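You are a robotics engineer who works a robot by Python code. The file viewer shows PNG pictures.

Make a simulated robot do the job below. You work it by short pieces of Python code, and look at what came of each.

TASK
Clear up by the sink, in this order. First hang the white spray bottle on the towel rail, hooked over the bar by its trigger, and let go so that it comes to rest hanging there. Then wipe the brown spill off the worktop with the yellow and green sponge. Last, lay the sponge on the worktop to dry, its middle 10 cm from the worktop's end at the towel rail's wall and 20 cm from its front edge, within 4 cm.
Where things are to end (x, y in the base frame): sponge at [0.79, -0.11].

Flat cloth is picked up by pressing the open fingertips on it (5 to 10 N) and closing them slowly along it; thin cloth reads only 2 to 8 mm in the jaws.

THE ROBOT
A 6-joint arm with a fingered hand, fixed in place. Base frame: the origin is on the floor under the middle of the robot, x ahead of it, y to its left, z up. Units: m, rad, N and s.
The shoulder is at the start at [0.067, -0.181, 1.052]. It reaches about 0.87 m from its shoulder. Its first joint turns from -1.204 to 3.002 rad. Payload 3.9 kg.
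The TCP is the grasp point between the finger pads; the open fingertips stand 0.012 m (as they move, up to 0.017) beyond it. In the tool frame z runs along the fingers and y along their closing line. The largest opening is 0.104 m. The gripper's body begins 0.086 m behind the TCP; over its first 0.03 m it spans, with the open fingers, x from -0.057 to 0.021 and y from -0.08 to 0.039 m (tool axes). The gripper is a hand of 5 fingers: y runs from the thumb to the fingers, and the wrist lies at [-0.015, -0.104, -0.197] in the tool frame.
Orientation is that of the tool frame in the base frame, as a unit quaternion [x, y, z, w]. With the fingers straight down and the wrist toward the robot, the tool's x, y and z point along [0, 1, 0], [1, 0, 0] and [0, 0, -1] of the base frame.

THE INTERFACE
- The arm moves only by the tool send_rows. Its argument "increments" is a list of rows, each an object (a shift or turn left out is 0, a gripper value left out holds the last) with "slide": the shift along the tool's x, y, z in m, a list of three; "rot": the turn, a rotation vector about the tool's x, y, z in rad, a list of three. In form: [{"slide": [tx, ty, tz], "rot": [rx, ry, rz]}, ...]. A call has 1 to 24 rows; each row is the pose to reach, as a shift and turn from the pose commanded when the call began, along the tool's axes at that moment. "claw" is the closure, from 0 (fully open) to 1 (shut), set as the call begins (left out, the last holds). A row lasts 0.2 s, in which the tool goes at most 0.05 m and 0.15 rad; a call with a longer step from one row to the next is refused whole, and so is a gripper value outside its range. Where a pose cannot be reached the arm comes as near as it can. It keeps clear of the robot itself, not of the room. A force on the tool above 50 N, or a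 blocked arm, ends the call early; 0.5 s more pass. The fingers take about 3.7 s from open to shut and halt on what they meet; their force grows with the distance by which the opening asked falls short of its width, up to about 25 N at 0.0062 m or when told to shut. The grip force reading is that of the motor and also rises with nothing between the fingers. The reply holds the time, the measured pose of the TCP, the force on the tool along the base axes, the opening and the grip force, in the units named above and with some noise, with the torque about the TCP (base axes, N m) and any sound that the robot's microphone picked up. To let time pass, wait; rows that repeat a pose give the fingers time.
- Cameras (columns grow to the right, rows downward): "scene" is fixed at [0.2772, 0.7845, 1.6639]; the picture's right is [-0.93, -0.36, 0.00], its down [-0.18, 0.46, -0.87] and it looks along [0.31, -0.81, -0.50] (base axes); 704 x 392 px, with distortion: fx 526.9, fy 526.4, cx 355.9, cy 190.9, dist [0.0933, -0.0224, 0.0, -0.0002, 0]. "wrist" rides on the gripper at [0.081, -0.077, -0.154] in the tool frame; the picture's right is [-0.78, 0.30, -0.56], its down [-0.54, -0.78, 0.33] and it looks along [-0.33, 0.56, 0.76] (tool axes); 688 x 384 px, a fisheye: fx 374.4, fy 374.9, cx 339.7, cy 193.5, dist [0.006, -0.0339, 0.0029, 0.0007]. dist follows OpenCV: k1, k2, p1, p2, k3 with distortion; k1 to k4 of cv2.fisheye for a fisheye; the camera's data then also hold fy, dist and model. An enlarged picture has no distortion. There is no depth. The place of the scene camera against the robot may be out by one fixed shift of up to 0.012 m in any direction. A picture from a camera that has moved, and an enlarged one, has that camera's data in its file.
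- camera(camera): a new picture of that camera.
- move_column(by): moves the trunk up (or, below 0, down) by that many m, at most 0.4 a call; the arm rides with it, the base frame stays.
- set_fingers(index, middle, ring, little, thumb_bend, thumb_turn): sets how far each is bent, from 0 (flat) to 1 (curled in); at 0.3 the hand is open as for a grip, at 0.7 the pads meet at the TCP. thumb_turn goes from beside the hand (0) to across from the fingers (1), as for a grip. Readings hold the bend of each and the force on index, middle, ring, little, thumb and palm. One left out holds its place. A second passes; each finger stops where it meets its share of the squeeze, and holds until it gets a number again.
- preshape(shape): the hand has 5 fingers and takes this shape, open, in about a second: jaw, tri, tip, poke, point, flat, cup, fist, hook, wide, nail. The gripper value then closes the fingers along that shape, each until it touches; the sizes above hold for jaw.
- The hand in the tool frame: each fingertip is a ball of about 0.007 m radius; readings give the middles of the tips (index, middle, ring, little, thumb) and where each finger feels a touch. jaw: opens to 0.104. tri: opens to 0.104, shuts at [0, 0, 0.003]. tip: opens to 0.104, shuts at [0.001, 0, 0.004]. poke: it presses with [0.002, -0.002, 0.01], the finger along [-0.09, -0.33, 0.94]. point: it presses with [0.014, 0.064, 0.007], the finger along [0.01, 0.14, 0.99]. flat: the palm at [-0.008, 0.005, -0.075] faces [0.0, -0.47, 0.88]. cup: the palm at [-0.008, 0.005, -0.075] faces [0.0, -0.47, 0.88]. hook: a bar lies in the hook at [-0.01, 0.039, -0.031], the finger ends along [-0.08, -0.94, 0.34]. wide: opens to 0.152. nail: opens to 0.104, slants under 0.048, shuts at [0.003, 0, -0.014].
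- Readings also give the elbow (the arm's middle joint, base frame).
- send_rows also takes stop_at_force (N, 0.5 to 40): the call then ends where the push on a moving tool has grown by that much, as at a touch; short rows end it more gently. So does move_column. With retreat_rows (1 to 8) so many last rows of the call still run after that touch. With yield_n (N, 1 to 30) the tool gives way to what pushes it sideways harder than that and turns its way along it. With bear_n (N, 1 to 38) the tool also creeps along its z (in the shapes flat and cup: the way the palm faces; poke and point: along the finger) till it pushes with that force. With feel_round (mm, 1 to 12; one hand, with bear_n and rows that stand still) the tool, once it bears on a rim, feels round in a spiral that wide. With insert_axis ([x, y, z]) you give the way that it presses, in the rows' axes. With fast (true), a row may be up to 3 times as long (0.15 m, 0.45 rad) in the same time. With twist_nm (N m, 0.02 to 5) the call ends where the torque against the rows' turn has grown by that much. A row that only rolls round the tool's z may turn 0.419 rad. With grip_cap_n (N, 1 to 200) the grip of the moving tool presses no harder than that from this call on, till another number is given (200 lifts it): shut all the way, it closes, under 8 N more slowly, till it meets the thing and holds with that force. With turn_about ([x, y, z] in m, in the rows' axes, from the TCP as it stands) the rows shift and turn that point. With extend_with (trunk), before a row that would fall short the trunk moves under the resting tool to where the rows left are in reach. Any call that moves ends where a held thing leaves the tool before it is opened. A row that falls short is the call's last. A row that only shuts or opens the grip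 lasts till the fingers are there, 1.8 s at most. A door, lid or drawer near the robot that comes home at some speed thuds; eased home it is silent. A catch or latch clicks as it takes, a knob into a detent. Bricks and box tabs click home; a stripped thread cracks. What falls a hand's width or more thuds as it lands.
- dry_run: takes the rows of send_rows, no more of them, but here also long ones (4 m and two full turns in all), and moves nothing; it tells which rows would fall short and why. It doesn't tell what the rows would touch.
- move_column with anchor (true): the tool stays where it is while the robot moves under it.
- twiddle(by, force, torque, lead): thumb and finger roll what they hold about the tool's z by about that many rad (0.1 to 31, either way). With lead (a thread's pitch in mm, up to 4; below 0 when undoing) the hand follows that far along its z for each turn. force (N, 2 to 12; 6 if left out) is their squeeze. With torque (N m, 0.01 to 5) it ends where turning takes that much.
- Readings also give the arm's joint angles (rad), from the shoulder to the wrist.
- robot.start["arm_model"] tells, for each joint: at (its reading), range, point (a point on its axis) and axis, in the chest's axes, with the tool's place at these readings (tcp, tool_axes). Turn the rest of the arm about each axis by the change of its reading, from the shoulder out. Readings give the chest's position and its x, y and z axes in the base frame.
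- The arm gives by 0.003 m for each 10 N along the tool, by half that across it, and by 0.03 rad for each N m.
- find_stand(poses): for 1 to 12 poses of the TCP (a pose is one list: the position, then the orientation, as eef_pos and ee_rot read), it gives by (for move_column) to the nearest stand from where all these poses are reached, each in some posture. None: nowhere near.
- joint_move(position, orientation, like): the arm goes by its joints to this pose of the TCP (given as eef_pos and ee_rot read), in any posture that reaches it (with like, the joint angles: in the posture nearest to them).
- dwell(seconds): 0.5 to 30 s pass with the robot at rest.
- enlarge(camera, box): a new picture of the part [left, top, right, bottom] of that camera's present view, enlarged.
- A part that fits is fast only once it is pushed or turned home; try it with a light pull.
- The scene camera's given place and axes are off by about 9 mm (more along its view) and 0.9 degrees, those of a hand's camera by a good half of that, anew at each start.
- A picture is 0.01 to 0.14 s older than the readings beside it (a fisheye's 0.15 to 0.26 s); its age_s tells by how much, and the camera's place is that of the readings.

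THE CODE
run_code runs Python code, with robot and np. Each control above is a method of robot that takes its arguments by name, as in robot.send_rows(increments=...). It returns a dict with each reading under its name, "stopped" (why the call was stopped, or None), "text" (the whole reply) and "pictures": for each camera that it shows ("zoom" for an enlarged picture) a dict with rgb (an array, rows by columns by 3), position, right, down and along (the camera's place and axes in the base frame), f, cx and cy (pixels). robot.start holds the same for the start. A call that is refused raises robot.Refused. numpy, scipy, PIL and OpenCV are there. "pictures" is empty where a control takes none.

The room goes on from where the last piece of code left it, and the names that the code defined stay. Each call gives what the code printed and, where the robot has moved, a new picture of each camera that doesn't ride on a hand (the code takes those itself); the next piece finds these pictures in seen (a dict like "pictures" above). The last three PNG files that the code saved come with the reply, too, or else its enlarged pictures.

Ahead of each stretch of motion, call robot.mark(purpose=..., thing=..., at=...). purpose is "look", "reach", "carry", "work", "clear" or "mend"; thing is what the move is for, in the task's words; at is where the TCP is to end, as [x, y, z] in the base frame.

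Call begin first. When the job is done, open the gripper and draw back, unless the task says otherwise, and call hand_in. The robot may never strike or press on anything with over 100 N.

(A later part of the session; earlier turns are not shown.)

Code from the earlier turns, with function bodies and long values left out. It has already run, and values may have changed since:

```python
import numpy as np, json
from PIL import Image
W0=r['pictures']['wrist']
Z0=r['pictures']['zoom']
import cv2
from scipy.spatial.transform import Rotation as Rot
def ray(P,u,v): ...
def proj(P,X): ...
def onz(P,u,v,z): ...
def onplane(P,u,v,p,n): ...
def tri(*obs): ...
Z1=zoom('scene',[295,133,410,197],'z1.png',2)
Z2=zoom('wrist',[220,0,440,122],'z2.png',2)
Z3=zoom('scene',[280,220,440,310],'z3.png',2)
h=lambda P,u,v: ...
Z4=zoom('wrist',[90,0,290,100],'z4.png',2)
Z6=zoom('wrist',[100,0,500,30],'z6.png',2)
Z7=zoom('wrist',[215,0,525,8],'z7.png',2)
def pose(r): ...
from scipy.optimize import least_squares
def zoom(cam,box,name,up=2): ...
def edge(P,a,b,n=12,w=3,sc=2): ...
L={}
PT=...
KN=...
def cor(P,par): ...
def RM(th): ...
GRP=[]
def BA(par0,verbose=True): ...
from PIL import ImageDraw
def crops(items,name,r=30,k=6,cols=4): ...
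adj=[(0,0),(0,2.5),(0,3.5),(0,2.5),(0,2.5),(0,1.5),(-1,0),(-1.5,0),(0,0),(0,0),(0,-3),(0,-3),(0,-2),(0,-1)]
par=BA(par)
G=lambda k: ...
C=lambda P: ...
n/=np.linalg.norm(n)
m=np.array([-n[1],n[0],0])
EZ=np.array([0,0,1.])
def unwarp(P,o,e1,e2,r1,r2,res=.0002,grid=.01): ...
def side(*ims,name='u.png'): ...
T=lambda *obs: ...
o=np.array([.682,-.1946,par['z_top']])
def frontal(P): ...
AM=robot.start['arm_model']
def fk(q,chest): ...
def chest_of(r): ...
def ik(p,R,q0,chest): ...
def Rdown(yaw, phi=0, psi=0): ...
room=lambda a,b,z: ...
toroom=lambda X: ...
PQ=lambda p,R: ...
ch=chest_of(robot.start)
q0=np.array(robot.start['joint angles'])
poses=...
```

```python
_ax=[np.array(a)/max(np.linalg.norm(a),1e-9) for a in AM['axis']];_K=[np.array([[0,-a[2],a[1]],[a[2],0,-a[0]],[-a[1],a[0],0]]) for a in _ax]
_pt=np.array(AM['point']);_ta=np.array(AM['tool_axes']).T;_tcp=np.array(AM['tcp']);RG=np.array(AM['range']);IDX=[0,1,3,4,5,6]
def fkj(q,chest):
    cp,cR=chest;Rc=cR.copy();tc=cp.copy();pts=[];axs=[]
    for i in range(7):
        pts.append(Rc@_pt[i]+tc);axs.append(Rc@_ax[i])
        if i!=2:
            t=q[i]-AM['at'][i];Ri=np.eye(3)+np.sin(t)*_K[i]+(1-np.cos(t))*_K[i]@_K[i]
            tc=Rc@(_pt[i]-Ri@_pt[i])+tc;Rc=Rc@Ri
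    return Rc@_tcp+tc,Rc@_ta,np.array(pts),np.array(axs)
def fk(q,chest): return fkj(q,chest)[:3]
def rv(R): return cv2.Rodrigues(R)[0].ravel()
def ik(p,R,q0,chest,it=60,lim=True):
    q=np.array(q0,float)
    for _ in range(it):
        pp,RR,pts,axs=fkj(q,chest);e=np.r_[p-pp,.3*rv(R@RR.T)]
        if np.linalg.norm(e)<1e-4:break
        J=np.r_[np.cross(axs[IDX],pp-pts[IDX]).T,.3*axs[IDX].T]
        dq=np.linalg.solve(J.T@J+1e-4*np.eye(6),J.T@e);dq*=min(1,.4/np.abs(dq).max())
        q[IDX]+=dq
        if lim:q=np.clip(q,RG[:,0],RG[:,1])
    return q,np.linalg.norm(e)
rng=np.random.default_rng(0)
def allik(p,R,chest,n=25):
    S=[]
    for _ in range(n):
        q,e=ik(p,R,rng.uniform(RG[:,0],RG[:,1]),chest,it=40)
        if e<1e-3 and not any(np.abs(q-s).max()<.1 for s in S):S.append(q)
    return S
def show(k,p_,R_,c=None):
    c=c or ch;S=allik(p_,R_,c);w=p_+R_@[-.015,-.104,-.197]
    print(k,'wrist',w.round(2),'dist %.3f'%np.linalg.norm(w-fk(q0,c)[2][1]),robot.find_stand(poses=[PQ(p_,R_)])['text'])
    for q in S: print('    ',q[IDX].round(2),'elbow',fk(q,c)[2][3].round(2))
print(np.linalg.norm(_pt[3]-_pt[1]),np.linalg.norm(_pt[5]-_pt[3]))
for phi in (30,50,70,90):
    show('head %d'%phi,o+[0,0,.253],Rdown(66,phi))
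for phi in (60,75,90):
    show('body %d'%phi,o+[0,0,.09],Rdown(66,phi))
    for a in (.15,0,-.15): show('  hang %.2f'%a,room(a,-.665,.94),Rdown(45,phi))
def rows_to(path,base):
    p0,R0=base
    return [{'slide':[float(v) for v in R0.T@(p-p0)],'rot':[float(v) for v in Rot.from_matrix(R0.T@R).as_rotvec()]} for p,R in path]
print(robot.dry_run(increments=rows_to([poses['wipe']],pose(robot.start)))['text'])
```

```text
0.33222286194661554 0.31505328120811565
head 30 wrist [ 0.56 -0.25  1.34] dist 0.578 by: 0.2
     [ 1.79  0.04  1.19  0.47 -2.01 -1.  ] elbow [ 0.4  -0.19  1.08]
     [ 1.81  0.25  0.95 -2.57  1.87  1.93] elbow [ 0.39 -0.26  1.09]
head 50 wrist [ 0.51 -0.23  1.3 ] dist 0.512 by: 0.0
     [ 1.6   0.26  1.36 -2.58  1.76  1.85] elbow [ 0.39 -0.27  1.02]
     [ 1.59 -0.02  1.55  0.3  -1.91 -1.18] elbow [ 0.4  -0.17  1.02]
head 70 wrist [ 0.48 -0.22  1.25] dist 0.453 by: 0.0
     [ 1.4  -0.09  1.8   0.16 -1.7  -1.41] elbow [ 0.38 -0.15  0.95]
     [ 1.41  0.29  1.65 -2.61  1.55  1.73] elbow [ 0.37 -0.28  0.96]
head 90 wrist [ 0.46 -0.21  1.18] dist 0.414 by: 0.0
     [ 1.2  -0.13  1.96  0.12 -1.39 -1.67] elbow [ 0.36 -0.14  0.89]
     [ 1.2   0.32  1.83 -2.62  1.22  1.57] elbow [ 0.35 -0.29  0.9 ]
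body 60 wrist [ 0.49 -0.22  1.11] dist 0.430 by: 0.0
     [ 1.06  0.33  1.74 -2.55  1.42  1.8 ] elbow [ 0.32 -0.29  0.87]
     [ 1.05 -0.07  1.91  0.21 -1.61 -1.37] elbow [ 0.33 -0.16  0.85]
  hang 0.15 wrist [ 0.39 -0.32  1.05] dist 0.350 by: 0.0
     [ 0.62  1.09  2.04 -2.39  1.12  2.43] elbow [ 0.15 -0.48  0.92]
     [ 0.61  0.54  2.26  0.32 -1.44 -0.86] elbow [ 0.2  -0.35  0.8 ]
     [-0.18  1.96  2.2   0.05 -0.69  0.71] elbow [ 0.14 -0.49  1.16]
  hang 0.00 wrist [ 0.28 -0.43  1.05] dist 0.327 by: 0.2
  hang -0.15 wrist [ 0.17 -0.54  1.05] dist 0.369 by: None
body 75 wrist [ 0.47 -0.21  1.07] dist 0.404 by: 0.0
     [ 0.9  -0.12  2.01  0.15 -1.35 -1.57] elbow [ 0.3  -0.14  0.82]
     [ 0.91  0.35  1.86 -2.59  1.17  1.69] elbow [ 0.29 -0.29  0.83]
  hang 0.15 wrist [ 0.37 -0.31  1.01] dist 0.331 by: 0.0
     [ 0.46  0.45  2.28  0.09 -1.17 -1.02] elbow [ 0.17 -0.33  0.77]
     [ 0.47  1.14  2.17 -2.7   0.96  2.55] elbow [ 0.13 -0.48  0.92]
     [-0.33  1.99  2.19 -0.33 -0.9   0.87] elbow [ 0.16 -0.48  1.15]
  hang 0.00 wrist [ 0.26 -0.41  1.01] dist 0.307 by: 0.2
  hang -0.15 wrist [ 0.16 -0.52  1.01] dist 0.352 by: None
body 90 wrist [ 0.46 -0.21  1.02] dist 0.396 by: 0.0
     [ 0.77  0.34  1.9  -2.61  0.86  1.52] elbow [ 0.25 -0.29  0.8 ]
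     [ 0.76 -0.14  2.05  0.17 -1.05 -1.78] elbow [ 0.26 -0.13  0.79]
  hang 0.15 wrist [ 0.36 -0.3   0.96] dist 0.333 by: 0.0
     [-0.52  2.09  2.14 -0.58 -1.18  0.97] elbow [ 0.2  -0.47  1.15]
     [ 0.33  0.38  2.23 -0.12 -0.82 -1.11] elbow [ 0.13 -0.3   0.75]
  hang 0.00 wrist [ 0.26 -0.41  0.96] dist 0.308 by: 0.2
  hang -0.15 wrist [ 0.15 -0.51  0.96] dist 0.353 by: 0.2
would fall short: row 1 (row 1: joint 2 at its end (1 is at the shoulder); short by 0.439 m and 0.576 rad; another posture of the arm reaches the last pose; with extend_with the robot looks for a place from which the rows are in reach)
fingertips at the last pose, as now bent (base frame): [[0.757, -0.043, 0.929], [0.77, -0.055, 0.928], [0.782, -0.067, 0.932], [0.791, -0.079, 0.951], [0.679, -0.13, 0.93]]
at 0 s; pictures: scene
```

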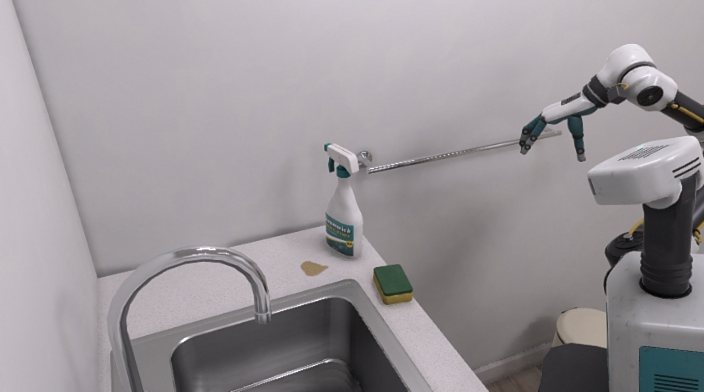

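```python
def Rside(head,pitch=0,roll=0):
    # z at heading head (deg), pitched down by pitch; x up
    a=np.radians(head);t=np.radians(pitch);z=np.array([np.cos(a)*np.cos(t),np.sin(a)*np.cos(t),-np.sin(t)]);y=np.array([np.sin(a),-np.cos(a),0])
    return np.stack([np.cross(y,z),y,z],1)@Rot.from_rotvec([0,0,np.radians(roll)]).as_matrix()
for dy in (0,25):
  for pit,hh in ((0,.09),(25,.09),(0,.253),(45,.253),(80,.253)):
    show('dy %d pitch %d h %.2f'%(dy,pit,hh),o+[0,0,hh],Rside(-24+dy,pit))
    for a in (.18,.05,-.1): show('  hang %.2f'%a,room(a,-.665,.85+hh),Rside(-45+dy,pit))
```

```text
dy 0 pitch 0 h 0.09 wrist [ 0.54 -0.02  0.99] dist 0.509 by: None
  hang 0.18 wrist [ 0.53 -0.13  0.92] dist 0.484 by: 0.0
     [ 0.76 -0.13  1.4  -1.65 -1.46  2.77] elbow [ 0.26 -0.14  0.79]
     [ 0.72 -0.16  1.84  1.51  1.43 -0.78] elbow [ 0.25 -0.13  0.78]
  hang 0.05 wrist [ 0.44 -0.22  0.92] dist 0.395 by: 0.0
     [ 0.52  0.12  1.79 -1.38 -1.48  2.62] elbow [ 0.19 -0.22  0.75]
     [ 0.48  0.27  2.21  1.9   1.64 -0.87] elbow [ 0.18 -0.27  0.75]
  hang -0.10 wrist [ 0.33 -0.33  0.92] dist 0.329 by: 0.0
     [-0.52  2.37  2.12 -2.4   1.88  1.1 ] elbow [ 0.25 -0.41  1.21]
     [ 0.06  0.8   2.11 -0.82 -1.81  2.91] elbow [ 0.06 -0.42  0.82]
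dy 0 pitch 25 h 0.09 wrist [ 0.56 -0.02  1.07] dist 0.514 by: 0.2
  hang 0.18 wrist [ 0.54 -0.14  1.01] dist 0.477 by: 0.0
     [ 0.88 -0.1   1.87  1.75  1.77 -1.23] elbow [ 0.29 -0.15  0.81]
     [ 0.92 -0.16  1.44 -1.39 -1.7   2.31] elbow [ 0.3  -0.13  0.82]
  hang 0.05 wrist [ 0.45 -0.23  1.01] dist 0.386 by: 0.0
     [ 0.72  0.11  1.84 -1.15 -1.77  2.12] elbow [ 0.25 -0.22  0.78]
  hang -0.10 wrist [ 0.34 -0.34  1.01] dist 0.318 by: 0.0
     [-0.06  2.06  2.15 -2.33  1.8   0.37] elbow [ 0.14 -0.47  1.19]
dy 0 pitch 0 h 0.25 wrist [ 0.54 -0.02  1.15] dist 0.514 by: None
  hang 0.18 wrist [ 0.53 -0.13  1.09] dist 0.469 by: 0.0
     [ 1.03 -0.17  1.91  1.54  1.46 -1.16] elbow [ 0.32 -0.13  0.85]
     [ 1.07 -0.15  1.47 -1.62 -1.48  2.38] elbow [ 0.33 -0.13  0.86]
  hang 0.05 wrist [ 0.44 -0.22  1.09] dist 0.376 by: 0.0
     [ 0.91  0.12  1.87 -1.34 -1.53  2.15] elbow [ 0.3  -0.22  0.82]
     [ 0.87  0.31  2.27  1.95  1.74 -1.31] elbow [ 0.28 -0.28  0.82]
  hang -0.10 wrist [ 0.33 -0.33  1.09] dist 0.306 by: 0.0
     [ 0.23  2.14  2.23 -2.52  1.98  0.35] elbow [ 0.09 -0.46  1.23]
     [ 0.48  0.99  2.23 -0.6  -2.    2.52] elbow [ 0.14 -0.46  0.88]
dy 0 pitch 45 h 0.25 wrist [ 0.59 -0.04  1.29] dist 0.591 by: 0.1
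     [ 1.75 -0.33  0.77 -1.11 -1.95  1.95] elbow [ 0.38 -0.08  1.07]
  hang 0.18 wrist [ 0.56 -0.16  1.23] dist 0.530 by: 0.1
  hang 0.05 wrist [ 0.47 -0.26  1.23] dist 0.450 by: 0.2
  hang -0.10 wrist [ 0.37 -0.36  1.23] dist 0.393 by: 0.0
     [ 0.33  2.31  1.8  -1.78  1.71 -0.39] elbow [ 0.07 -0.43  1.28]
dy 0 pitch 80 h 0.25 wrist [ 0.68 -0.08  1.36] dist 0.691 by: None
  hang 0.18 wrist [ 0.64 -0.24  1.29] dist 0.621 by: None
  hang 0.05 wrist [ 0.54 -0.33  1.29] dist 0.555 by: None
  hang -0.10 wrist [ 0.44 -0.43  1.29] dist 0.510 by: 0.0
     [ 0.11  2.47  1.7   1.93 -1.77  2.5 ] elbow [ 0.13 -0.39  1.31]
     [ 0.06  2.41  1.28 -1.37  1.84 -1.03] elbow [ 0.13 -0.4   1.29]
dy 25 pitch 0 h 0.09 wrist [ 0.48 -0.09  0.99] dist 0.431 by: 0.0
     [ 0.71 -0.18  2.03  2.28  1.02 -1.24] elbow [ 0.25 -0.12  0.78]
     [ 0.73 -0.39  1.65 -1.28 -0.81  2.26] elbow [ 0.24 -0.06  0.8 ]
  hang 0.18 wrist [ 0.45 -0.18  0.92] dist 0.401 by: 0.0
     [ 0.54 -0.08  1.77 -1.33 -1.07  2.53] elbow [ 0.2  -0.16  0.75]
     [ 0.51  0.13  2.16  2.13  1.28 -0.94] elbow [ 0.19 -0.22  0.75]
  hang 0.05 wrist [ 0.36 -0.27  0.92] dist 0.327 by: 0.0
     [ 0.25  0.9   2.38  2.61  1.68 -0.5 ] elbow [ 0.1  -0.44  0.85]
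     [ 0.26  0.35  2.09 -0.97 -1.25  2.57] elbow [ 0.11 -0.29  0.74]
     [-0.67  2.22  2.31  0.18 -1.95 -2.04] elbow [ 0.24 -0.45  1.15]
  hang -0.10 wrist [ 0.25 -0.38  0.92] dist 0.295 by: 0.1
dy 25 pitch 25 h 0.09 wrist [ 0.5  -0.09  1.07] dist 0.438 by: 0.0
     [ 0.93 -0.16  1.98  2.36  1.52 -1.62] elbow [ 0.3  -0.13  0.82]
  hang 0.18 wrist [ 0.46 -0.18  1.01] dist 0.394 by: 0.0
     [ 0.75 -0.12  1.82 -1.08 -1.44  1.95] elbow [ 0.26 -0.14  0.78]
     [ 0.72  0.2   2.16  2.36  1.74 -1.37] elbow [ 0.25 -0.25  0.78]
  hang 0.05 wrist [ 0.37 -0.27  1.01] dist 0.317 by: 0.0
     [ 0.52  0.31  2.18 -0.69 -1.67  1.98] elbow [ 0.19 -0.28  0.76]
     [-0.34  2.14  2.41  0.49 -1.68 -2.52] elbow [ 0.19 -0.46  1.19]
  hang -0.10 wrist [ 0.26 -0.38  1.01] dist 0.281 by: 0.2
dy 25 pitch 0 h 0.25 wrist [ 0.48 -0.09  1.15] dist 0.437 by: 0.0
     [ 1.11 -0.17  1.99  2.36  1.32 -1.47] elbow [ 0.34 -0.13  0.87]
  hang 0.18 wrist [ 0.45 -0.18  1.09] dist 0.382 by: 0.0
     [ 0.9   0.17  2.22  2.26  1.53 -1.31] elbow [ 0.3  -0.24  0.82]
     [ 0.93 -0.12  1.86 -1.18 -1.24  2.05] elbow [ 0.3  -0.14  0.82]
  hang 0.05 wrist [ 0.36 -0.27  1.09] dist 0.304 by: 0.0
     [ 0.76  0.34  2.21 -0.77 -1.52  2.03] elbow [ 0.25 -0.29  0.8 ]
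     [-0.07  2.09  2.42  0.29 -1.84 -2.54] elbow [ 0.14 -0.47  1.2 ]
  hang -0.10 wrist [ 0.25 -0.38  1.09] dist 0.269 by: None
dy 25 pitch 45 h 0.25 wrist [ 0.53 -0.09  1.29] dist 0.530 by: 0.1
     [ 1.58 -0.12  1.55  2.31  2.01 -1.93] elbow [ 0.39 -0.14  1.01]
     [ 1.61 -0.3   1.21 -0.91 -1.83  1.49] elbow [ 0.38 -0.08  1.02]
  hang 0.18 wrist [ 0.49 -0.19  1.23] dist 0.462 by: 0.0
     [ 1.38 -0.06  1.54 -1.02 -1.96  1.46] elbow [ 0.38 -0.16  0.95]
  hang 0.05 wrist [ 0.4  -0.29  1.23] dist 0.393 by: 0.1
  hang -0.10 wrist [ 0.29 -0.39  1.23] dist 0.358 by: -0.1
dy 25 pitch 80 h 0.25 wrist [ 0.63 -0.09  1.36] dist 0.647 by: None
  hang 0.18 wrist [ 0.59 -0.23  1.29] dist 0.576 by: None
  hang 0.05 wrist [ 0.49 -0.32  1.29] dist 0.511 by: None
  hang -0.10 wrist [ 0.39 -0.43  1.29] dist 0.472 by: 0.0
     [ 0.33  2.29  1.9   1.67 -1.71  2.21] elbow [ 0.07 -0.43  1.27]
     [ 0.27  2.3   1.46 -1.52  1.7  -1.33] elbow [ 0.08 -0.43  1.27]
at 0 s; pictures: scene
```

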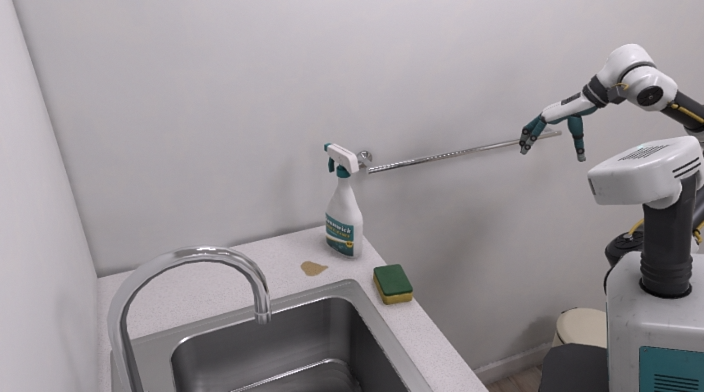

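```python
SP=np.array([.526,-.093,.93])
for phi in (0,15):
  for psi in (0,8):
    show('sponge phi %d psi %d'%(phi,psi),SP,Rdown(35,phi,psi))
    for yaw in (0,20,40):
        ps=[PQ(SP,Rdown(35,phi,psi)),PQ(SP+[0,0,.05],Rdown(35,phi,psi)),PQ([.66,-.14,.93],Rdown(yaw,phi,psi)),PQ([.76,-.07,.93],Rdown(yaw,phi,psi)),PQ([.785,-.11,.93],Rdown(yaw,phi,psi))]
        print('   yaw',yaw,robot.find_stand(poses=ps)['text'],robot.find_stand(poses=ps[:2])['text'],robot.find_stand(poses=ps[2:])['text'])
show('place',np.array([.785,-.11,.93]),Rdown(10))
show('wipe',np.array([.70,-.11,.93]),Rdown(10))
for phi in (45,55,65):
    show('head %d'%phi,o+[0,0,.253],Rdown(66,phi))
    for a in (.15,.08):
        show('  over',room(a,-.63,1.145),Rdown(45,phi));show('  hang',room(a,-.665,1.09),Rdown(45,phi+10))
```

```text
sponge phi 0 psi 0 wrist [ 0.45 -0.16  1.13] dist 0.390 by: 0.1
   yaw 0 by: None by: 0.1 by: None
   yaw 20 by: None by: 0.1 by: None
   yaw 40 by: None by: 0.1 by: None
sponge phi 0 psi 8 wrist [ 0.43 -0.18  1.11] dist 0.366 by: 0.0
     [ 0.97  0.22  1.99 -2.44  1.96  2.98] elbow [ 0.31 -0.26  0.84]
   yaw 0 by: None by: 0.1 by: 0.0
   yaw 20 by: None by: 0.1 by: -0.1
   yaw 40 by: None by: 0.1 by: -0.1
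sponge phi 15 psi 0 wrist [ 0.42 -0.12  1.12] dist 0.365 by: None
   yaw 0 by: None by: None by: None
   yaw 20 by: None by: None by: 0.0
   yaw 40 by: None by: None by: None
sponge phi 15 psi 8 wrist [ 0.4  -0.14  1.11] dist 0.341 by: 0.1
   yaw 0 by: None by: 0.1 by: -0.1
   yaw 20 by: None by: 0.1 by: 0.0
   yaw 40 by: None by: 0.1 by: -0.1
place wrist [ 0.69 -0.14  1.13] dist 0.624 by: -0.1
     [ 1.61 -0.17  0.63 -0.02 -1.38 -0.02] elbow [ 0.39 -0.13  1.02]
wipe wrist [ 0.6  -0.14  1.13] dist 0.540 by: 0.0
     [ 1.3  -0.23  1.31 -0.1  -1.75 -0.06] elbow [ 0.37 -0.11  0.93]
head 45 wrist [ 0.52 -0.24  1.31] dist 0.528 by: 0.1
     [ 1.64 -0.01  1.47  0.34 -1.94 -1.13] elbow [ 0.4  -0.18  1.03]
     [ 1.65  0.26  1.27 -2.58  1.8   1.88] elbow [ 0.39 -0.27  1.04]
  over wrist [ 0.39 -0.32  1.29] dist 0.426 by: 0.0
     [ 0.25  2.44  1.73 -0.82  0.52  2.25] elbow [ 0.09 -0.4   1.31]
     [ 1.49  0.71  1.73 -2.37  1.99  2.22] elbow [ 0.32 -0.4   1.01]
  hang wrist [ 0.39 -0.33  1.22] dist 0.395 by: 0.0
     [ 0.2   2.25  2.17  0.88 -0.5   0.33] elbow [ 0.1  -0.44  1.26]
     [ 1.21  0.86  1.85 -2.32  1.66  2.2 ] elbow [ 0.26 -0.43  0.96]
     [ 1.19  0.45  2.1   0.44 -1.94 -0.93] elbow [ 0.33 -0.33  0.91]
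     [ 0.17  2.39  1.8  -1.36  0.32  2.63] elbow [ 0.11 -0.41  1.29]
  over wrist [ 0.34 -0.37  1.29] dist 0.410 by: 0.0
     [ 0.54  2.27  2.15  1.76 -0.65 -0.32] elbow [ 0.03 -0.43  1.26]
     [ 1.43  0.98  1.76 -2.09  1.91  2.27] elbow [ 0.25 -0.46  1.01]
     [ 0.48  2.17  1.76 -1.08  0.76  2.29] elbow [ 0.05 -0.45  1.24]
  hang wrist [ 0.34 -0.38  1.22] dist 0.379 by: 0.0
     [ 0.58  1.7   2.26  1.1  -0.99 -0.26] elbow [ 0.08 -0.51  1.1 ]
     [ 0.94  1.1   2.25  0.95 -1.57 -0.56] elbow [ 0.19 -0.48  0.96]
     [ 0.49  1.96  1.86 -1.56  0.7   2.46] elbow [ 0.06 -0.49  1.18]
     [ 1.02  1.28  1.88 -1.97  1.39  2.29] elbow [ 0.16 -0.5   1.01]
head 55 wrist [ 0.5  -0.23  1.29] dist 0.496 by: 0.0
     [ 1.56  0.27  1.45 -2.59  1.72  1.83] elbow [ 0.38 -0.27  1.01]
     [ 1.54 -0.04  1.62  0.26 -1.87 -1.24] elbow [ 0.39 -0.17  1.  ]
  over wrist [ 0.37 -0.31  1.27] dist 0.394 by: 0.0
     [ 0.33  2.43  2.21  1.15 -0.44  0.25] elbow [ 0.07 -0.4   1.3 ]
     [ 1.41  0.75  1.87 -2.39  1.89  2.19] elbow [ 0.3  -0.41  0.99]
     [ 0.29  2.47  1.82 -1.14  0.4   2.49] elbow [ 0.08 -0.39  1.31]
  hang wrist [ 0.38 -0.32  1.19] dist 0.367 by: 0.0
     [ 1.09  0.43  2.19  0.33 -1.81 -1.03] elbow [ 0.32 -0.32  0.88]
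     [ 0.17  2.14  2.23  0.52 -0.64  0.43] elbow [ 0.1  -0.46  1.23]
     [ 1.1   0.93  1.97 -2.36  1.5   2.2 ] elbow [ 0.24 -0.45  0.95]
  over wrist [ 0.32 -0.36  1.27] dist 0.377 by: 0.0
     [ 1.27  0.8   2.24  0.87 -2.   -0.66] elbow [ 0.28 -0.42  0.96]
     [ 0.62  2.03  2.28  1.32 -0.82 -0.16] elbow [ 0.04 -0.48  1.2 ]
     [ 1.32  1.08  1.89 -2.07  1.73  2.27] elbow [ 0.22 -0.47  1.01]
     [ 0.55  2.13  1.87 -1.36  0.71  2.43] elbow [ 0.04 -0.46  1.23]
  hang wrist [ 0.33 -0.37  1.19] dist 0.349 by: 0.0
     [ 0.73  1.63  1.99 -1.95  0.96  2.46] elbow [ 0.08 -0.51  1.08]
     [ 0.66  1.74  1.98 -1.91  0.86  2.52] elbow [ 0.07 -0.51  1.11]
head 65 wrist [ 0.48 -0.22  1.26] dist 0.467 by: 0.0
     [ 1.45 -0.07  1.75  0.19 -1.76 -1.35] elbow [ 0.39 -0.16  0.97]
     [ 1.46  0.28  1.59 -2.6   1.61  1.77] elbow [ 0.38 -0.27  0.98]
  over wrist [ 0.36 -0.29  1.24] dist 0.363 by: 0.0
     [ 0.32  2.3   2.28  0.75 -0.6   0.41] elbow [ 0.07 -0.43  1.27]
     [ 1.31  0.81  1.99 -2.41  1.76  2.17] elbow [ 0.28 -0.42  0.97]
  hang wrist [ 0.37 -0.31  1.16] dist 0.344 by: 0.0
     [ 0.98  1.01  2.07 -2.44  1.33  2.22] elbow [ 0.21 -0.46  0.94]
     [ 0.12  2.05  2.26  0.23 -0.76  0.49] elbow [ 0.11 -0.48  1.2 ]
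     [ 0.98  0.42  2.26  0.23 -1.64 -1.13] elbow [ 0.3  -0.32  0.85]
  over wrist [ 0.31 -0.34  1.24] dist 0.345 by: 0.0
     [ 0.62  2.08  1.99 -1.67  0.69  2.6 ] elbow [ 0.03 -0.47  1.21]
     [ 0.68  1.76  2.38  1.   -1.03 -0.19] elbow [ 0.07 -0.51  1.12]
     [ 1.13  0.89  2.35  0.78 -1.82 -0.69] elbow [ 0.25 -0.44  0.95]
     [ 1.17  1.24  2.01 -2.06  1.5   2.3 ] elbow [ 0.17 -0.49  1.01]
  hang wrist [ 0.32 -0.36  1.16] dist 0.325 by: -0.1
at 0 s; pictures: scene
```

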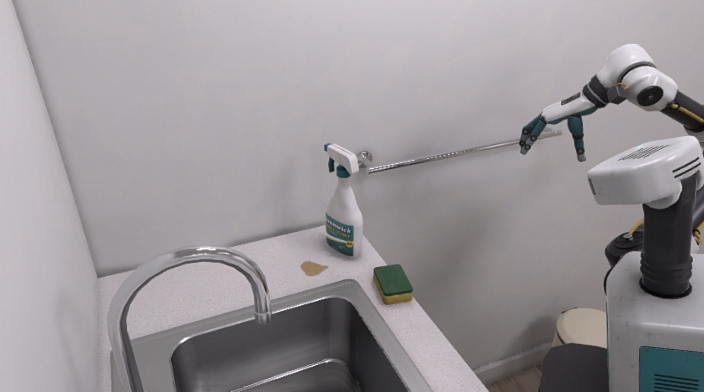

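```python
qg=np.array([1.4,0,0,1.6,.3,-1.7,-1.1])
for dz,dx in ((.12,-.04),(.16,-.06),(.2,-.07)):
    c=(ch[0]+[dx,0,dz],ch[1]);print('dz',dz)
    phi=40;Rg=Rdown(66,phi);g=o+[0,0,.257]
    q=qg
    for k,(p_,R_) in dict(pre=(g-.1*Rg[:,2],Rg),grasp=(g,Rg),lift=(g+[0,0,.03],Rg),over=(room(.14,-.62,1.16),Rdown(45,phi)),over2=(room(.14,-.665,1.15),Rdown(45,phi)),hang=(room(.14,-.665,1.095),Rdown(45,phi+10)),back=(room(.16,-.6,1.16),Rdown(45,phi+10)),presp=(SP+[0,0,.08],Rdown(35)),sp=(SP,Rdown(35))).items():
        q,e=ik(p_,R_,q,c,lim=False);print('  ',k,q[IDX].round(2),round(e,4),fk(q,c)[2][3].round(2))
        if k=='pre':qp=q.copy()
    qs,_=ik(pose(robot.start)[0]+[0,0,dz],pose(robot.start)[1],q0,c)
    print([tuple(toroom(fk(qs+(qp-qs)*t,c)[0]).round(2).tolist()) for t in np.linspace(0,1,7)])
```

```text
dz 0.12
   pre [ 1.55 -0.06  1.58  0.33 -2.02 -1.06] 0.0 [ 0.35 -0.16  1.12]
   grasp [ 1.43  0.01  1.44  0.36 -1.78 -1.16] 0.0 [ 0.35 -0.18  1.08]
   lift [ 1.51  0.01  1.39  0.37 -1.8  -1.15] 0.0 [ 0.35 -0.18  1.11]
   over [ 1.17  0.43  2.05  0.56 -2.03 -0.75] 0.0 [ 0.29 -0.32  1.02]
   over2 [ 1.17  0.49  1.9   0.58 -1.89 -0.81] 0.0 [ 0.28 -0.34  1.03]
   hang [ 0.9   0.5   2.06  0.46 -1.65 -0.87] 0.0 [ 0.23 -0.34  0.97]
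   back [ 1.12  0.22  2.15  0.24 -2.   -0.97] 0.0 [ 0.3  -0.26  0.99]
   presp [ 0.99 -0.29  1.91  0.08 -2.12 -0.41] 0.0 [ 0.27 -0.09  0.97]
   sp [ 0.8  -0.29  1.9   0.07 -1.93 -0.48] 0.0 [ 0.23 -0.09  0.92]
[(-0.07, -0.43, 1.29), (-0.07, -0.52, 1.3), (-0.05, -0.59, 1.3), (0.01, -0.65, 1.28), (0.11, -0.67, 1.26), (0.22, -0.64, 1.24), (0.32, -0.56, 1.24)]
dz 0.16
   pre [ 1.46 -0.06  1.57  0.31 -1.93 -1.1 ] 0.0001 [ 0.33 -0.16  1.13]
   grasp [ 1.38  0.01  1.39  0.36 -1.68 -1.2 ] 0.0 [ 0.32 -0.18  1.11]
   lift [ 1.45  0.01  1.34  0.36 -1.71 -1.19] 0.0 [ 0.33 -0.18  1.13]
   over [ 1.07  0.41  2.02  0.5  -1.91 -0.79] 0.0 [ 0.25 -0.31  1.03]
   over2 [ 1.09  0.46  1.86  0.54 -1.78 -0.85] 0.0 [ 0.25 -0.33  1.04]
   hang [ 0.83  0.45  1.99  0.41 -1.54 -0.92] 0.0 [ 0.2  -0.33  0.99]
   back [ 1.01  0.21  2.11  0.21 -1.87 -0.99] 0.0 [ 0.26 -0.25  1.01]
   presp [ 0.93 -0.27  1.83  0.1  -1.98 -0.43] 0.0 [ 0.24 -0.09  0.99]
   sp [ 0.77 -0.26  1.8   0.1  -1.8  -0.49] 0.0 [ 0.2  -0.1   0.95]
[(-0.07, -0.43, 1.33), (-0.08, -0.52, 1.34), (-0.05, -0.59, 1.32), (0.0, -0.65, 1.3), (0.1, -0.68, 1.26), (0.21, -0.65, 1.24), (0.32, -0.56, 1.24)]
dz 0.2
   pre [ 1.37 -0.06  1.59  0.3  -1.87 -1.12] 0.0001 [ 0.31 -0.16  1.15]
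   grasp [ 1.31  0.01  1.37  0.36 -1.6  -1.22] 0.0 [ 0.3  -0.18  1.12]
   lift [ 1.38  0.01  1.34  0.36 -1.63 -1.21] 0.0 [ 0.31 -0.18  1.15]
   over [ 0.97  0.41  2.01  0.48 -1.81 -0.81] 0.0 [ 0.23 -0.31  1.05]
   over2 [ 1.    0.46  1.85  0.52 -1.68 -0.87] 0.0 [ 0.23 -0.33  1.06]
   hang [ 0.76  0.43  1.94  0.37 -1.43 -0.94] 0.0 [ 0.18 -0.32  1.01]
   back [ 0.91  0.21  2.1   0.19 -1.75 -0.99] 0.0 [ 0.23 -0.25  1.02]
   presp [ 0.87 -0.25  1.78  0.1  -1.87 -0.45] 0.0 [ 0.21 -0.1   1.01]
   sp [ 0.72 -0.24  1.72  0.11 -1.67 -0.51] 0.0 [ 0.18 -0.1   0.98]
[(-0.07, -0.43, 1.37), (-0.08, -0.52, 1.37), (-0.05, -0.6, 1.35), (0.0, -0.65, 1.32), (0.1, -0.68, 1.28), (0.21, -0.65, 1.25), (0.32, -0.56, 1.24)]
at 0 s; pictures: none, as the robot has not moved
```

```python
X,e=T(h(Z1,845,318),h(Z2,1112,462));print('rosette',toroom(X),e)
X,e=T(h(Z1,888,455),h(Z2,900,355));print('rail end',toroom(X),e)
print('bump',toroom(G('bump')))
robot.mark(purpose='reach',thing='white spray bottle',at=[.678,-.193,1.168])
r=robot.move_column(by=.18);print(r['text'])
```

```text
rosette [ 0.232  -0.7545  1.0749] [0.0008, 0.0008]
rail end [ 0.2511 -0.6912  1.0746] [0.0005, 0.0005]
bump [ 0.2327 -0.6857  1.0801]
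time: 2.8
eef_pos: [0.2541, -0.3587, 1.3538]
ee_rot: [0.706, 0.708, -0.002, 0.001]
contact_force: [-0.3, 0.4, 0.4]
moment: [0.03, -0.02, 0.0]
finger_gap: 0.1036
gripper_force: 0.1
shape: jaw
bend: [0.3, 0.3, 0.3, 0.3, 0.3, 0.97]
finger forces: [0.0, 0.0, 0.1, 0.1, 0.0, 0.0]
fingertips: [[0.006, 0.0583, 0.0034], [-0.011, 0.0584, 0.0042], [-0.0276, 0.0588, -0.0004], [-0.0438, 0.057, -0.0193], [0.0003, -0.0588, 0.0021]]
joint angles: [0.883, 2.264, 0.0, 2.22, 2.255, -1.354, 0.492]
elbow: [-0.1207, -0.4378, 1.4054]
trunk travel left (down, up): [-0.349, 0.109]
chest position: [-0.0218, -0.004, 1.2451]
chest axes: [[0.9995, 0.0001, -0.0317], [0.0, 1.0, 0.0037], [0.0317, -0.0037, 0.9995]]
at 3 s; pictures: scene
```

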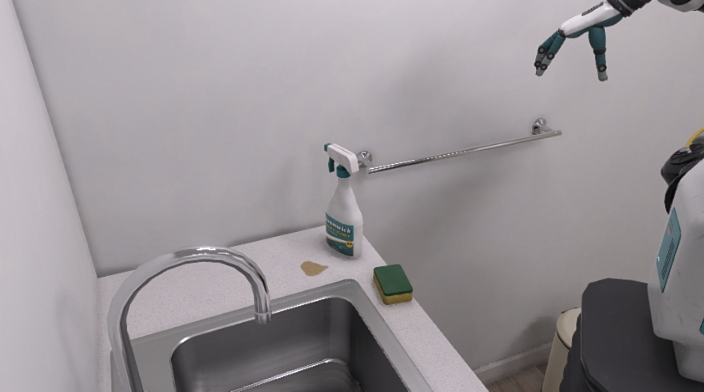

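```python
r1=r
A1=zoom('wrist',[170,0,470,60],'a1.png');A1['grp']='g1_'
A2=zoom('scene',[505,25,625,92],'a2.png')
A3=zoom('scene',[470,105,585,169],'a3.png')
ch=chest_of(r);q1=np.array(r['joint angles'])
print(fk(q1,ch)[0]-r['eef_pos'])
hand=np.array([[x,y,z] for x in(-.058,.024) for y in(-.068,.074) for z in(-.129,.011)]+[[.1,-.09,-.17],[-.065,-.104,-.197],[-.015,-.15,-.197]])
phi=40;Rg=Rdown(66,phi);g=o+[0,0,.257]
for back,off in ((.1,[0,0,0]),(.14,[0,0,-.02]),(.17,[-.03,.0,-.04])):
    pp=g-back*Rg[:,2]+off
    qp,e=ik(pp,Rg,qg,ch);print(pp,qp.round(2),e)
    for t in np.linspace(0,1,9):
        a,b,pts=fk(q1+(qp-q1)*t,ch);H=toroom(a+hand@b.T)
        print('   ',toroom(a).round(3),'min b %.3f min z %.3f'%(H[:,1].min(),H[:,2].min()),'wrist',toroom(pts[5]).round(2))
```

```text
[-0.0002  0.0043  0.0018]
[ 0.6233 -0.1685  1.2442] [ 1.17 -0.07  0.    1.68  0.3  -1.94 -1.1 ] 4.17604505019773e-06
    [-0.07  -0.43   1.356] min b -0.524 min z 1.344 wrist [-0.15 -0.37  1.55]
    [-0.065 -0.49   1.36 ] min b -0.579 min z 1.338 wrist [-0.17 -0.41  1.54]
    [-0.047 -0.549  1.357] min b -0.630 min z 1.326 wrist [-0.16 -0.46  1.52]
    [-0.014 -0.601  1.344] min b -0.674 min z 1.308 wrist [-0.15 -0.51  1.5 ]
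    [ 0.033 -0.64   1.324] min b -0.705 min z 1.285 wrist [-0.11 -0.54  1.47]
    [ 0.096 -0.66   1.299] min b -0.716 min z 1.260 wrist [-0.05 -0.56  1.44]
    [ 0.17  -0.655  1.274] min b -0.715 min z 1.237 wrist [ 0.02 -0.56  1.42]
    [ 0.248 -0.622  1.254] min b -0.688 min z 1.223 wrist [ 0.1  -0.54  1.4 ]
    [ 0.322 -0.559  1.244] min b -0.632 min z 1.220 wrist [ 0.18 -0.49  1.4 ]
[ 0.5998 -0.158   1.2549] [ 1.17 -0.11  0.    1.76  0.27 -2.01 -1.08] 0.0035644174934144628
    [-0.07  -0.43   1.356] min b -0.524 min z 1.344 wrist [-0.15 -0.37  1.55]
    [-0.065 -0.489  1.357] min b -0.578 min z 1.335 wrist [-0.16 -0.41  1.54]
    [-0.045 -0.545  1.352] min b -0.626 min z 1.322 wrist [-0.16 -0.46  1.52]
    [-0.011 -0.594  1.339] min b -0.666 min z 1.304 wrist [-0.14 -0.5   1.5 ]
    [ 0.038 -0.63   1.321] min b -0.693 min z 1.283 wrist [-0.1  -0.53  1.47]
    [ 0.1   -0.646  1.3  ] min b -0.700 min z 1.261 wrist [-0.04 -0.55  1.44]
    [ 0.172 -0.637  1.279] min b -0.697 min z 1.243 wrist [ 0.03 -0.54  1.42]
    [ 0.246 -0.6    1.263] min b -0.666 min z 1.232 wrist [ 0.1  -0.52  1.41]
    [ 0.314 -0.536  1.256] min b -0.608 min z 1.232 wrist [ 0.17 -0.47  1.42]
[ 0.5522 -0.1502  1.2578] [ 1.14 -0.16  0.    1.95  0.23 -2.01 -1.06] 0.06191703688663768
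    [-0.07  -0.43   1.356] min b -0.524 min z 1.344 wrist [-0.15 -0.37  1.55]
    [-0.061 -0.485  1.351] min b -0.574 min z 1.330 wrist [-0.16 -0.41  1.54]
    [-0.035 -0.537  1.343] min b -0.616 min z 1.314 wrist [-0.15 -0.45  1.52]
    [ 0.005 -0.579  1.333] min b -0.648 min z 1.298 wrist [-0.12 -0.48  1.49]
    [ 0.056 -0.608  1.322] min b -0.666 min z 1.283 wrist [-0.08 -0.51  1.46]
    [ 0.117 -0.617  1.31 ] min b -0.673 min z 1.269 wrist [-0.03 -0.51  1.44]
    [ 0.182 -0.605  1.298] min b -0.665 min z 1.259 wrist [ 0.03 -0.5   1.42]
    [ 0.247 -0.568  1.29 ] min b -0.633 min z 1.253 wrist [ 0.09 -0.47  1.42]
    [ 0.304 -0.507  1.287] min b -0.577 min z 1.255 wrist [ 0.14 -0.43  1.42]
at 3 s; pictures: a1.png, a2.png, a3.png
```

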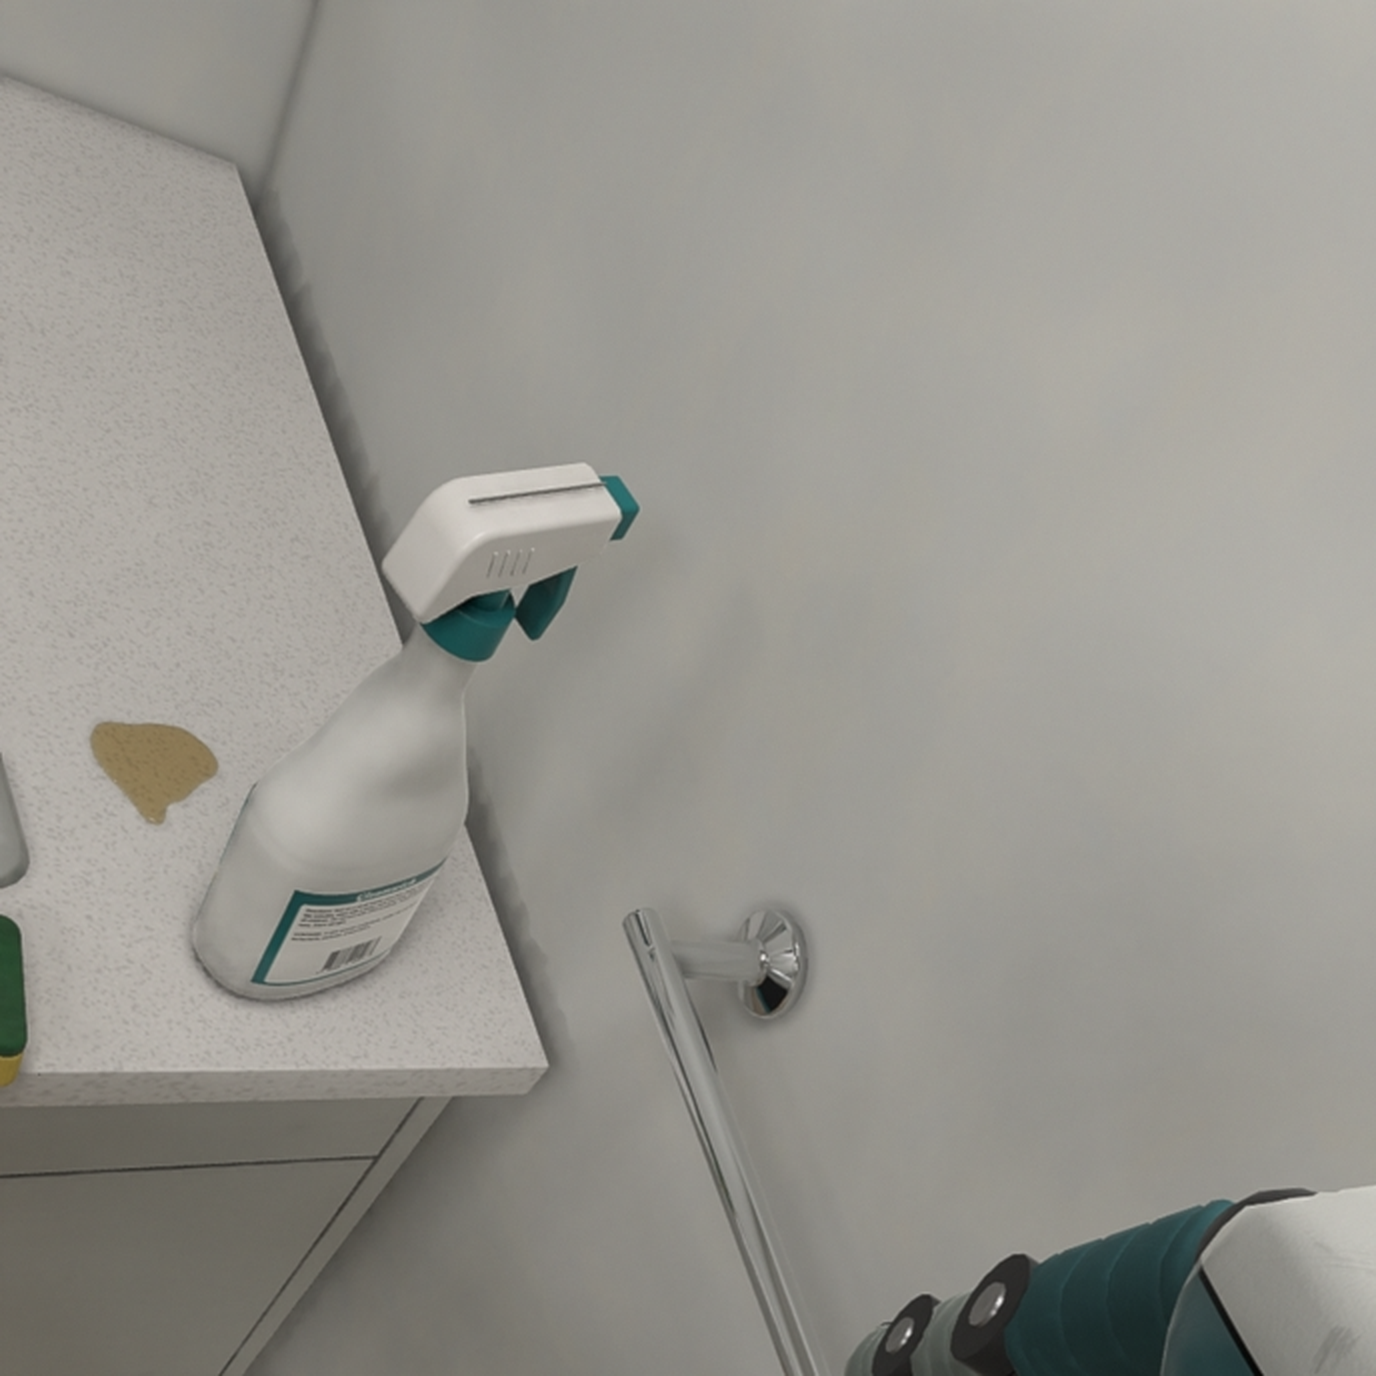

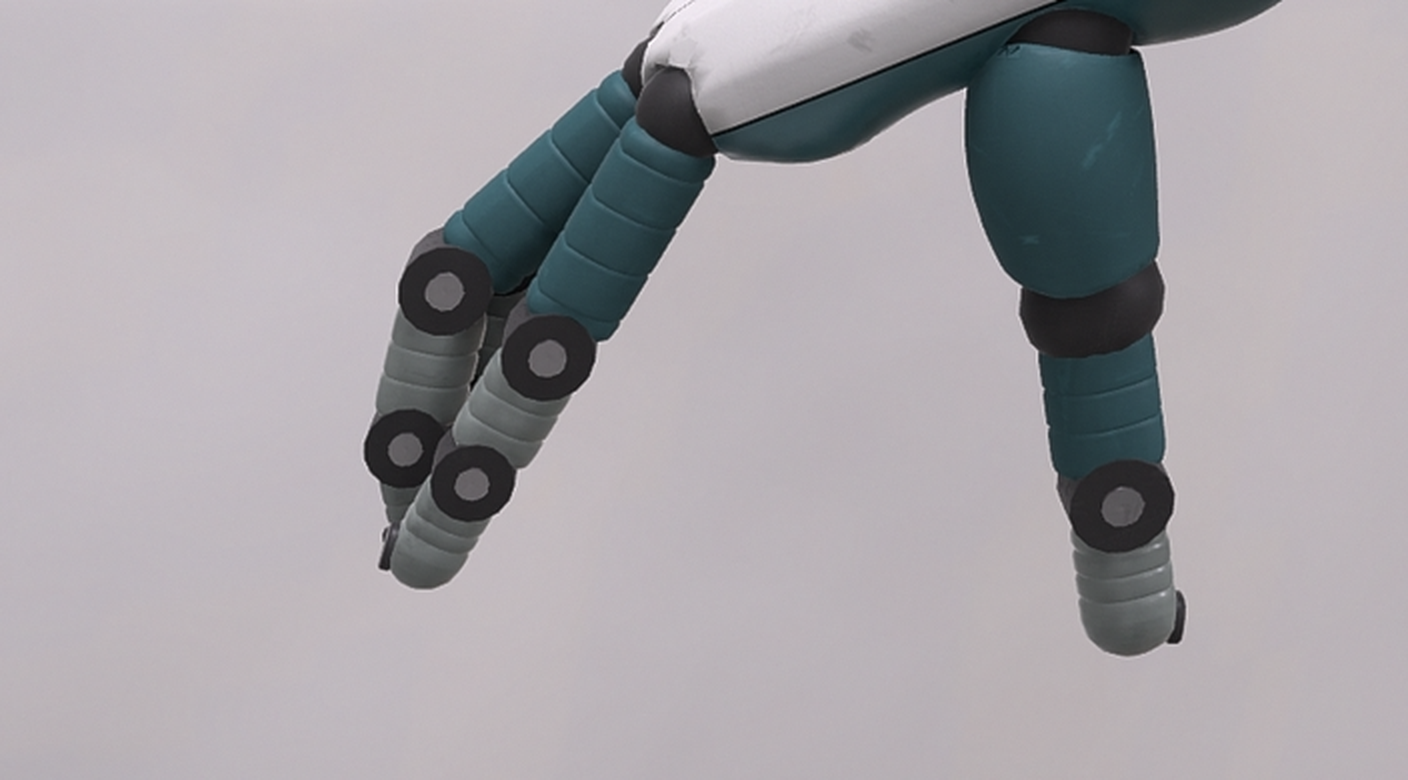

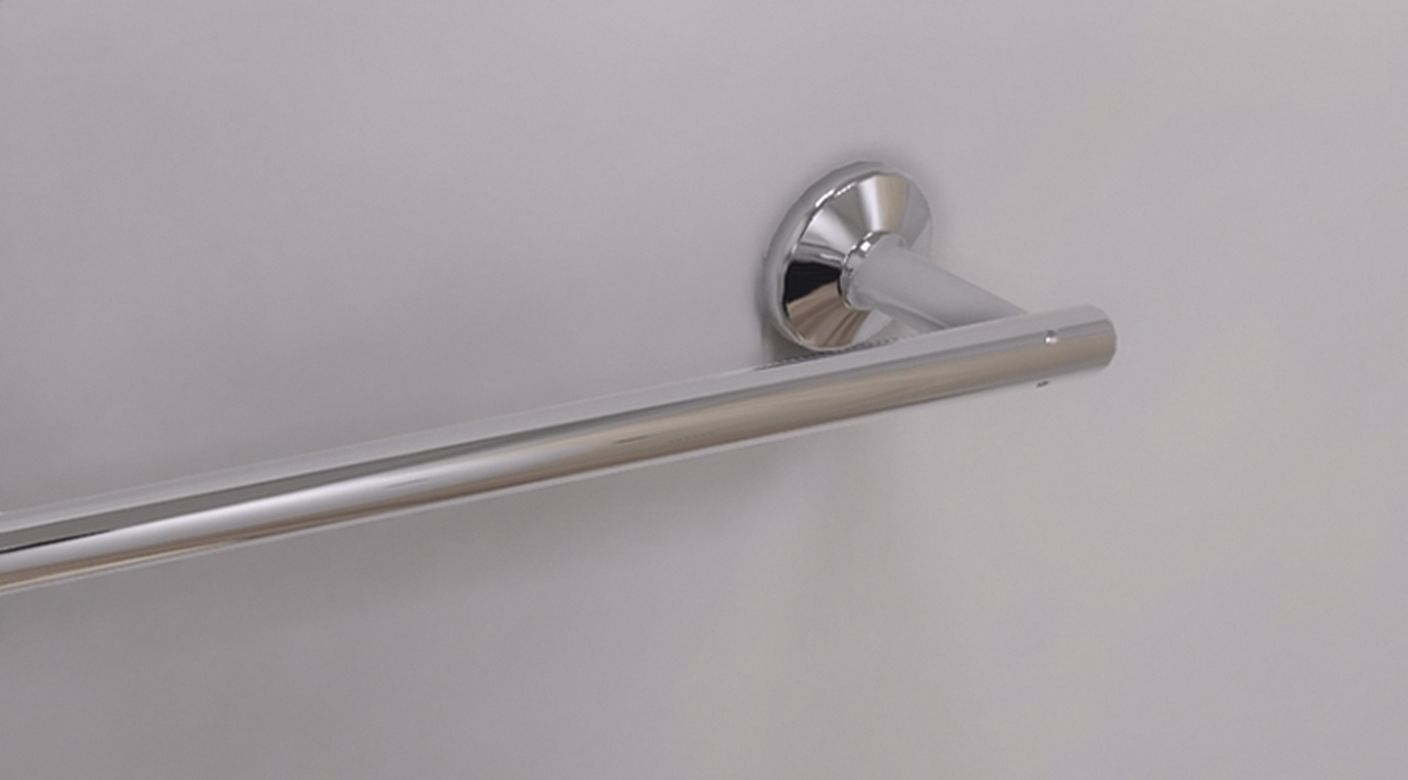

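```python
def tipsof(r):
    p,R=pose(r);return p+np.array(r['fingertips'])@R.T
t1=tipsof(r1)
KN+=[(h(A2,426,553),t1[0],.0015),(h(A2,1127,611),t1[4],.0015)]
for Z in (W0,Z2,Z4,Z6,Z7): Z['grp']='g0_'
GRP[:]=['g0_','g1_']
PT['seam_b'].append(h(A1,470,501));PT['seam_f'].append(h(A1,604,484));PT['spill_tip'].append(h(A1,155,824));PT['bump'].append(h(A1,650,953));PT['trig'].append(h(A1,537,639))
L['front']+=edge(A1,(40,1071),(530,1067));L['end']+=edge(A1,(243,185),(397,625))+edge(A1,(470,840),(542,1048))
L['front_low']+=edge(A1,(20,1107),(400,1097))
par=BA(par)
pp=g-.11*n+[0,0,.045]
qp,e=ik(pp,Rg,qg,ch);print(pp,qp.round(2),e)
for t in np.linspace(0,1,9):
    a,b,pts=fk(q1+(qp-q1)*t,ch);H=toroom(a+hand@b.T)
    print('   ',toroom(a).round(3),'min b %.3f min z %.3f'%(H[:,1].min(),H[:,2].min()),'wrist',toroom(pts[5]).round(2))
```

```text
edge rms 0.10 off 0.8 0.1
edge rms 0.04 off 0.5 0.8
edge rms 0.03 off -0.0 -0.2
edge rms 0.11 off -0.4 -0.0
front [ 0.1 -0.1  0.1  0.  -0.2 -0.1 -0.1  0.2 -0.1 -0.1]
end [-0.1  0.2 -0.8 -0.6  0.2  0.2 -0.   0.  -0.1  0.1  0.2  0.4]
corner [-0.1 -0.1  0.1  0. ]
rail [-0.4  0.2  0.4  0.5  0.1 -0.5 -1.8  1.3  0.1 -0.2  0.4 -0.1]
cabv [-0.2  0.4]
cabh [-0.9  1.1]
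front_low [-0.1  0.1  0.   0.1]
bump [ 0.1  0.2 -0.4 -0.2  0.4 -0.5  0.4 -0.7  0.6]
spill_tip [-0.2 -0.4  0.3  0.5  0.7  0.8 -0.1  0.2 -0.  -0.6 -0.6 -0.7]
seam_b [-0.2  0.2 -0.5  0.2 -0.9  0.   0.   0.1  0. ]
seam_f [ 0.9  0.2  0.3 -0.1  0.8  0.  -0.1 -0.2 -0.2]
trig [-0.9 -0.6  0.3  0.   0.2  0.2 -0.1  0.3 -0. ]
known [ 0.4 -0.   0.1  0.6 -0.  -0.1  0.4  0.3  0.2  0.3  0.   0.2 -0.1 -0.1
  0.  -0.1  0.  -0.  -0.6 -0.   0.1 -0.5  0.   0.1]
prior [-0.8 -0.7 -1.2  0.5  0.2 -0.7 -1.2 -1.  -0.2  1.9  0.  -0.1]
grp [-0.2 -0.2  0.1 -0.2 -0.3  0.1  0.2  0.2 -0.   0.2 -0.1  0. ]
extra [ 0.3 -0.  -1.8]
th 0.7854±0.0054; a_front 0.2787±0.0033; z_top 0.9084±0.0031; b_end -0.7415±0.0037; a_wall 0.5699±0.0092; b_wall 1.9177±0.0011; b_rail -0.6942±0.0100; z_rail 1.0742±0.0065; a_cab 0.3037±0.0203; b_cab -0.7029±0.0212; z_cab 0.7577±0.0312; z_low 0.8800±0.0033; r_rail 0.0087±0.0003; s0 -0.0068±0.0064; s1 -0.0060±0.0037; s2 -0.0151±0.0072; s3 0.0056±0.0030; s4 0.0028±0.0050; s5 -0.0079±0.0030; w0 -0.0048±0.0011; w1 -0.0042±0.0012; w2 -0.0010±0.0026; w3 0.0131±0.0037; w4 0.0001±0.0035; w5 -0.0008±0.0042; bump0 0.6521±0.0032; bump1 -0.3214±0.0027; bump2 1.0795±0.0024; spill_tip0 0.6952±0.0036; spill_tip1 -0.1142±0.0032; spill_tip2 0.9087±0.0032; seam_b0 0.6621±0.0030; seam_b1 -0.1817±0.0028; seam_b2 1.1775±0.0020; seam_f0 0.7234±0.0034; seam_f1 -0.2091±0.0030; seam_f2 1.1793±0.0021; trig0 0.7201±0.0035; trig1 -0.2160±0.0030; trig2 1.1105±0.0023; g0_0 -0.0001±0.0007; g0_1 -0.0001±0.0007; g0_2 0.0001±0.0007; g0_3 -0.0005±0.0016; g0_4 -0.0005±0.0016; g0_5 0.0001±0.0016; g1_0 0.0002±0.0007; g1_1 0.0001±0.0007; g1_2 -0.0000±0.0007; g1_3 0.0004±0.0016; g1_4 -0.0002±0.0016; g1_5 0.0001±0.0016
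[ 0.5816 -0.1496  1.2126] [ 1.04 -0.16  0.    1.89  0.21 -2.01 -1.12] 0.004262455764917241
    [-0.071 -0.43   1.356] min b -0.524 min z 1.344 wrist [-0.15 -0.37  1.55]
    [-0.062 -0.488  1.349] min b -0.577 min z 1.328 wrist [-0.16 -0.41  1.54]
    [-0.037 -0.543  1.337] min b -0.623 min z 1.309 wrist [-0.15 -0.46  1.51]
    [ 0.002 -0.589  1.319] min b -0.659 min z 1.286 wrist [-0.12 -0.49  1.48]
    [ 0.053 -0.62   1.296] min b -0.680 min z 1.261 wrist [-0.08 -0.52  1.45]
    [ 0.113 -0.632  1.271] min b -0.687 min z 1.236 wrist [-0.03 -0.53  1.42]
    [ 0.18  -0.619  1.246] min b -0.680 min z 1.212 wrist [ 0.04 -0.52  1.39]
    [ 0.247 -0.581  1.226] min b -0.648 min z 1.196 wrist [ 0.1  -0.5   1.38]
    [ 0.307 -0.518  1.214] min b -0.590 min z 1.190 wrist [ 0.17 -0.45  1.37]
at 3 s; pictures: none, as the robot has not moved
```

```python
par.update(a_wall=.9,b_wall=-.76)
pp=np.array([.592,-.152,1.208]);Rp=Rdown(66,50)
qp,e=ik(pp,Rp,qg,ch);print(qp.round(2),e)
assert e<1e-3 and qp[5]>-1.96
robot.preshape(shape='tri')
P_=PQ(pp,Rp)
r=robot.joint_move(position=P_[:3],orientation=P_[3:],like=[float(v) for v in qp]);print(r['text'])
r2=r
B1=zoom('wrist',[100,0,484,384],'b1.png');B1['grp']='g2_'
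B2=zoom('scene',[310,90,450,190],'b2.png')
```

```text
[ 0.95 -0.21  0.    1.95  0.1  -1.87 -1.28] 3.234339020902506e-05
Traceback (most recent call last):
  File "code18", line 8, in <module>
    r=robot.joint_move(position=P_[:3],orientation=P_[3:],like=[float(v) for v in qp]);print(r['text'])
Refused: it found no way there; nothing moved
at 4 s; pictures: scene
```

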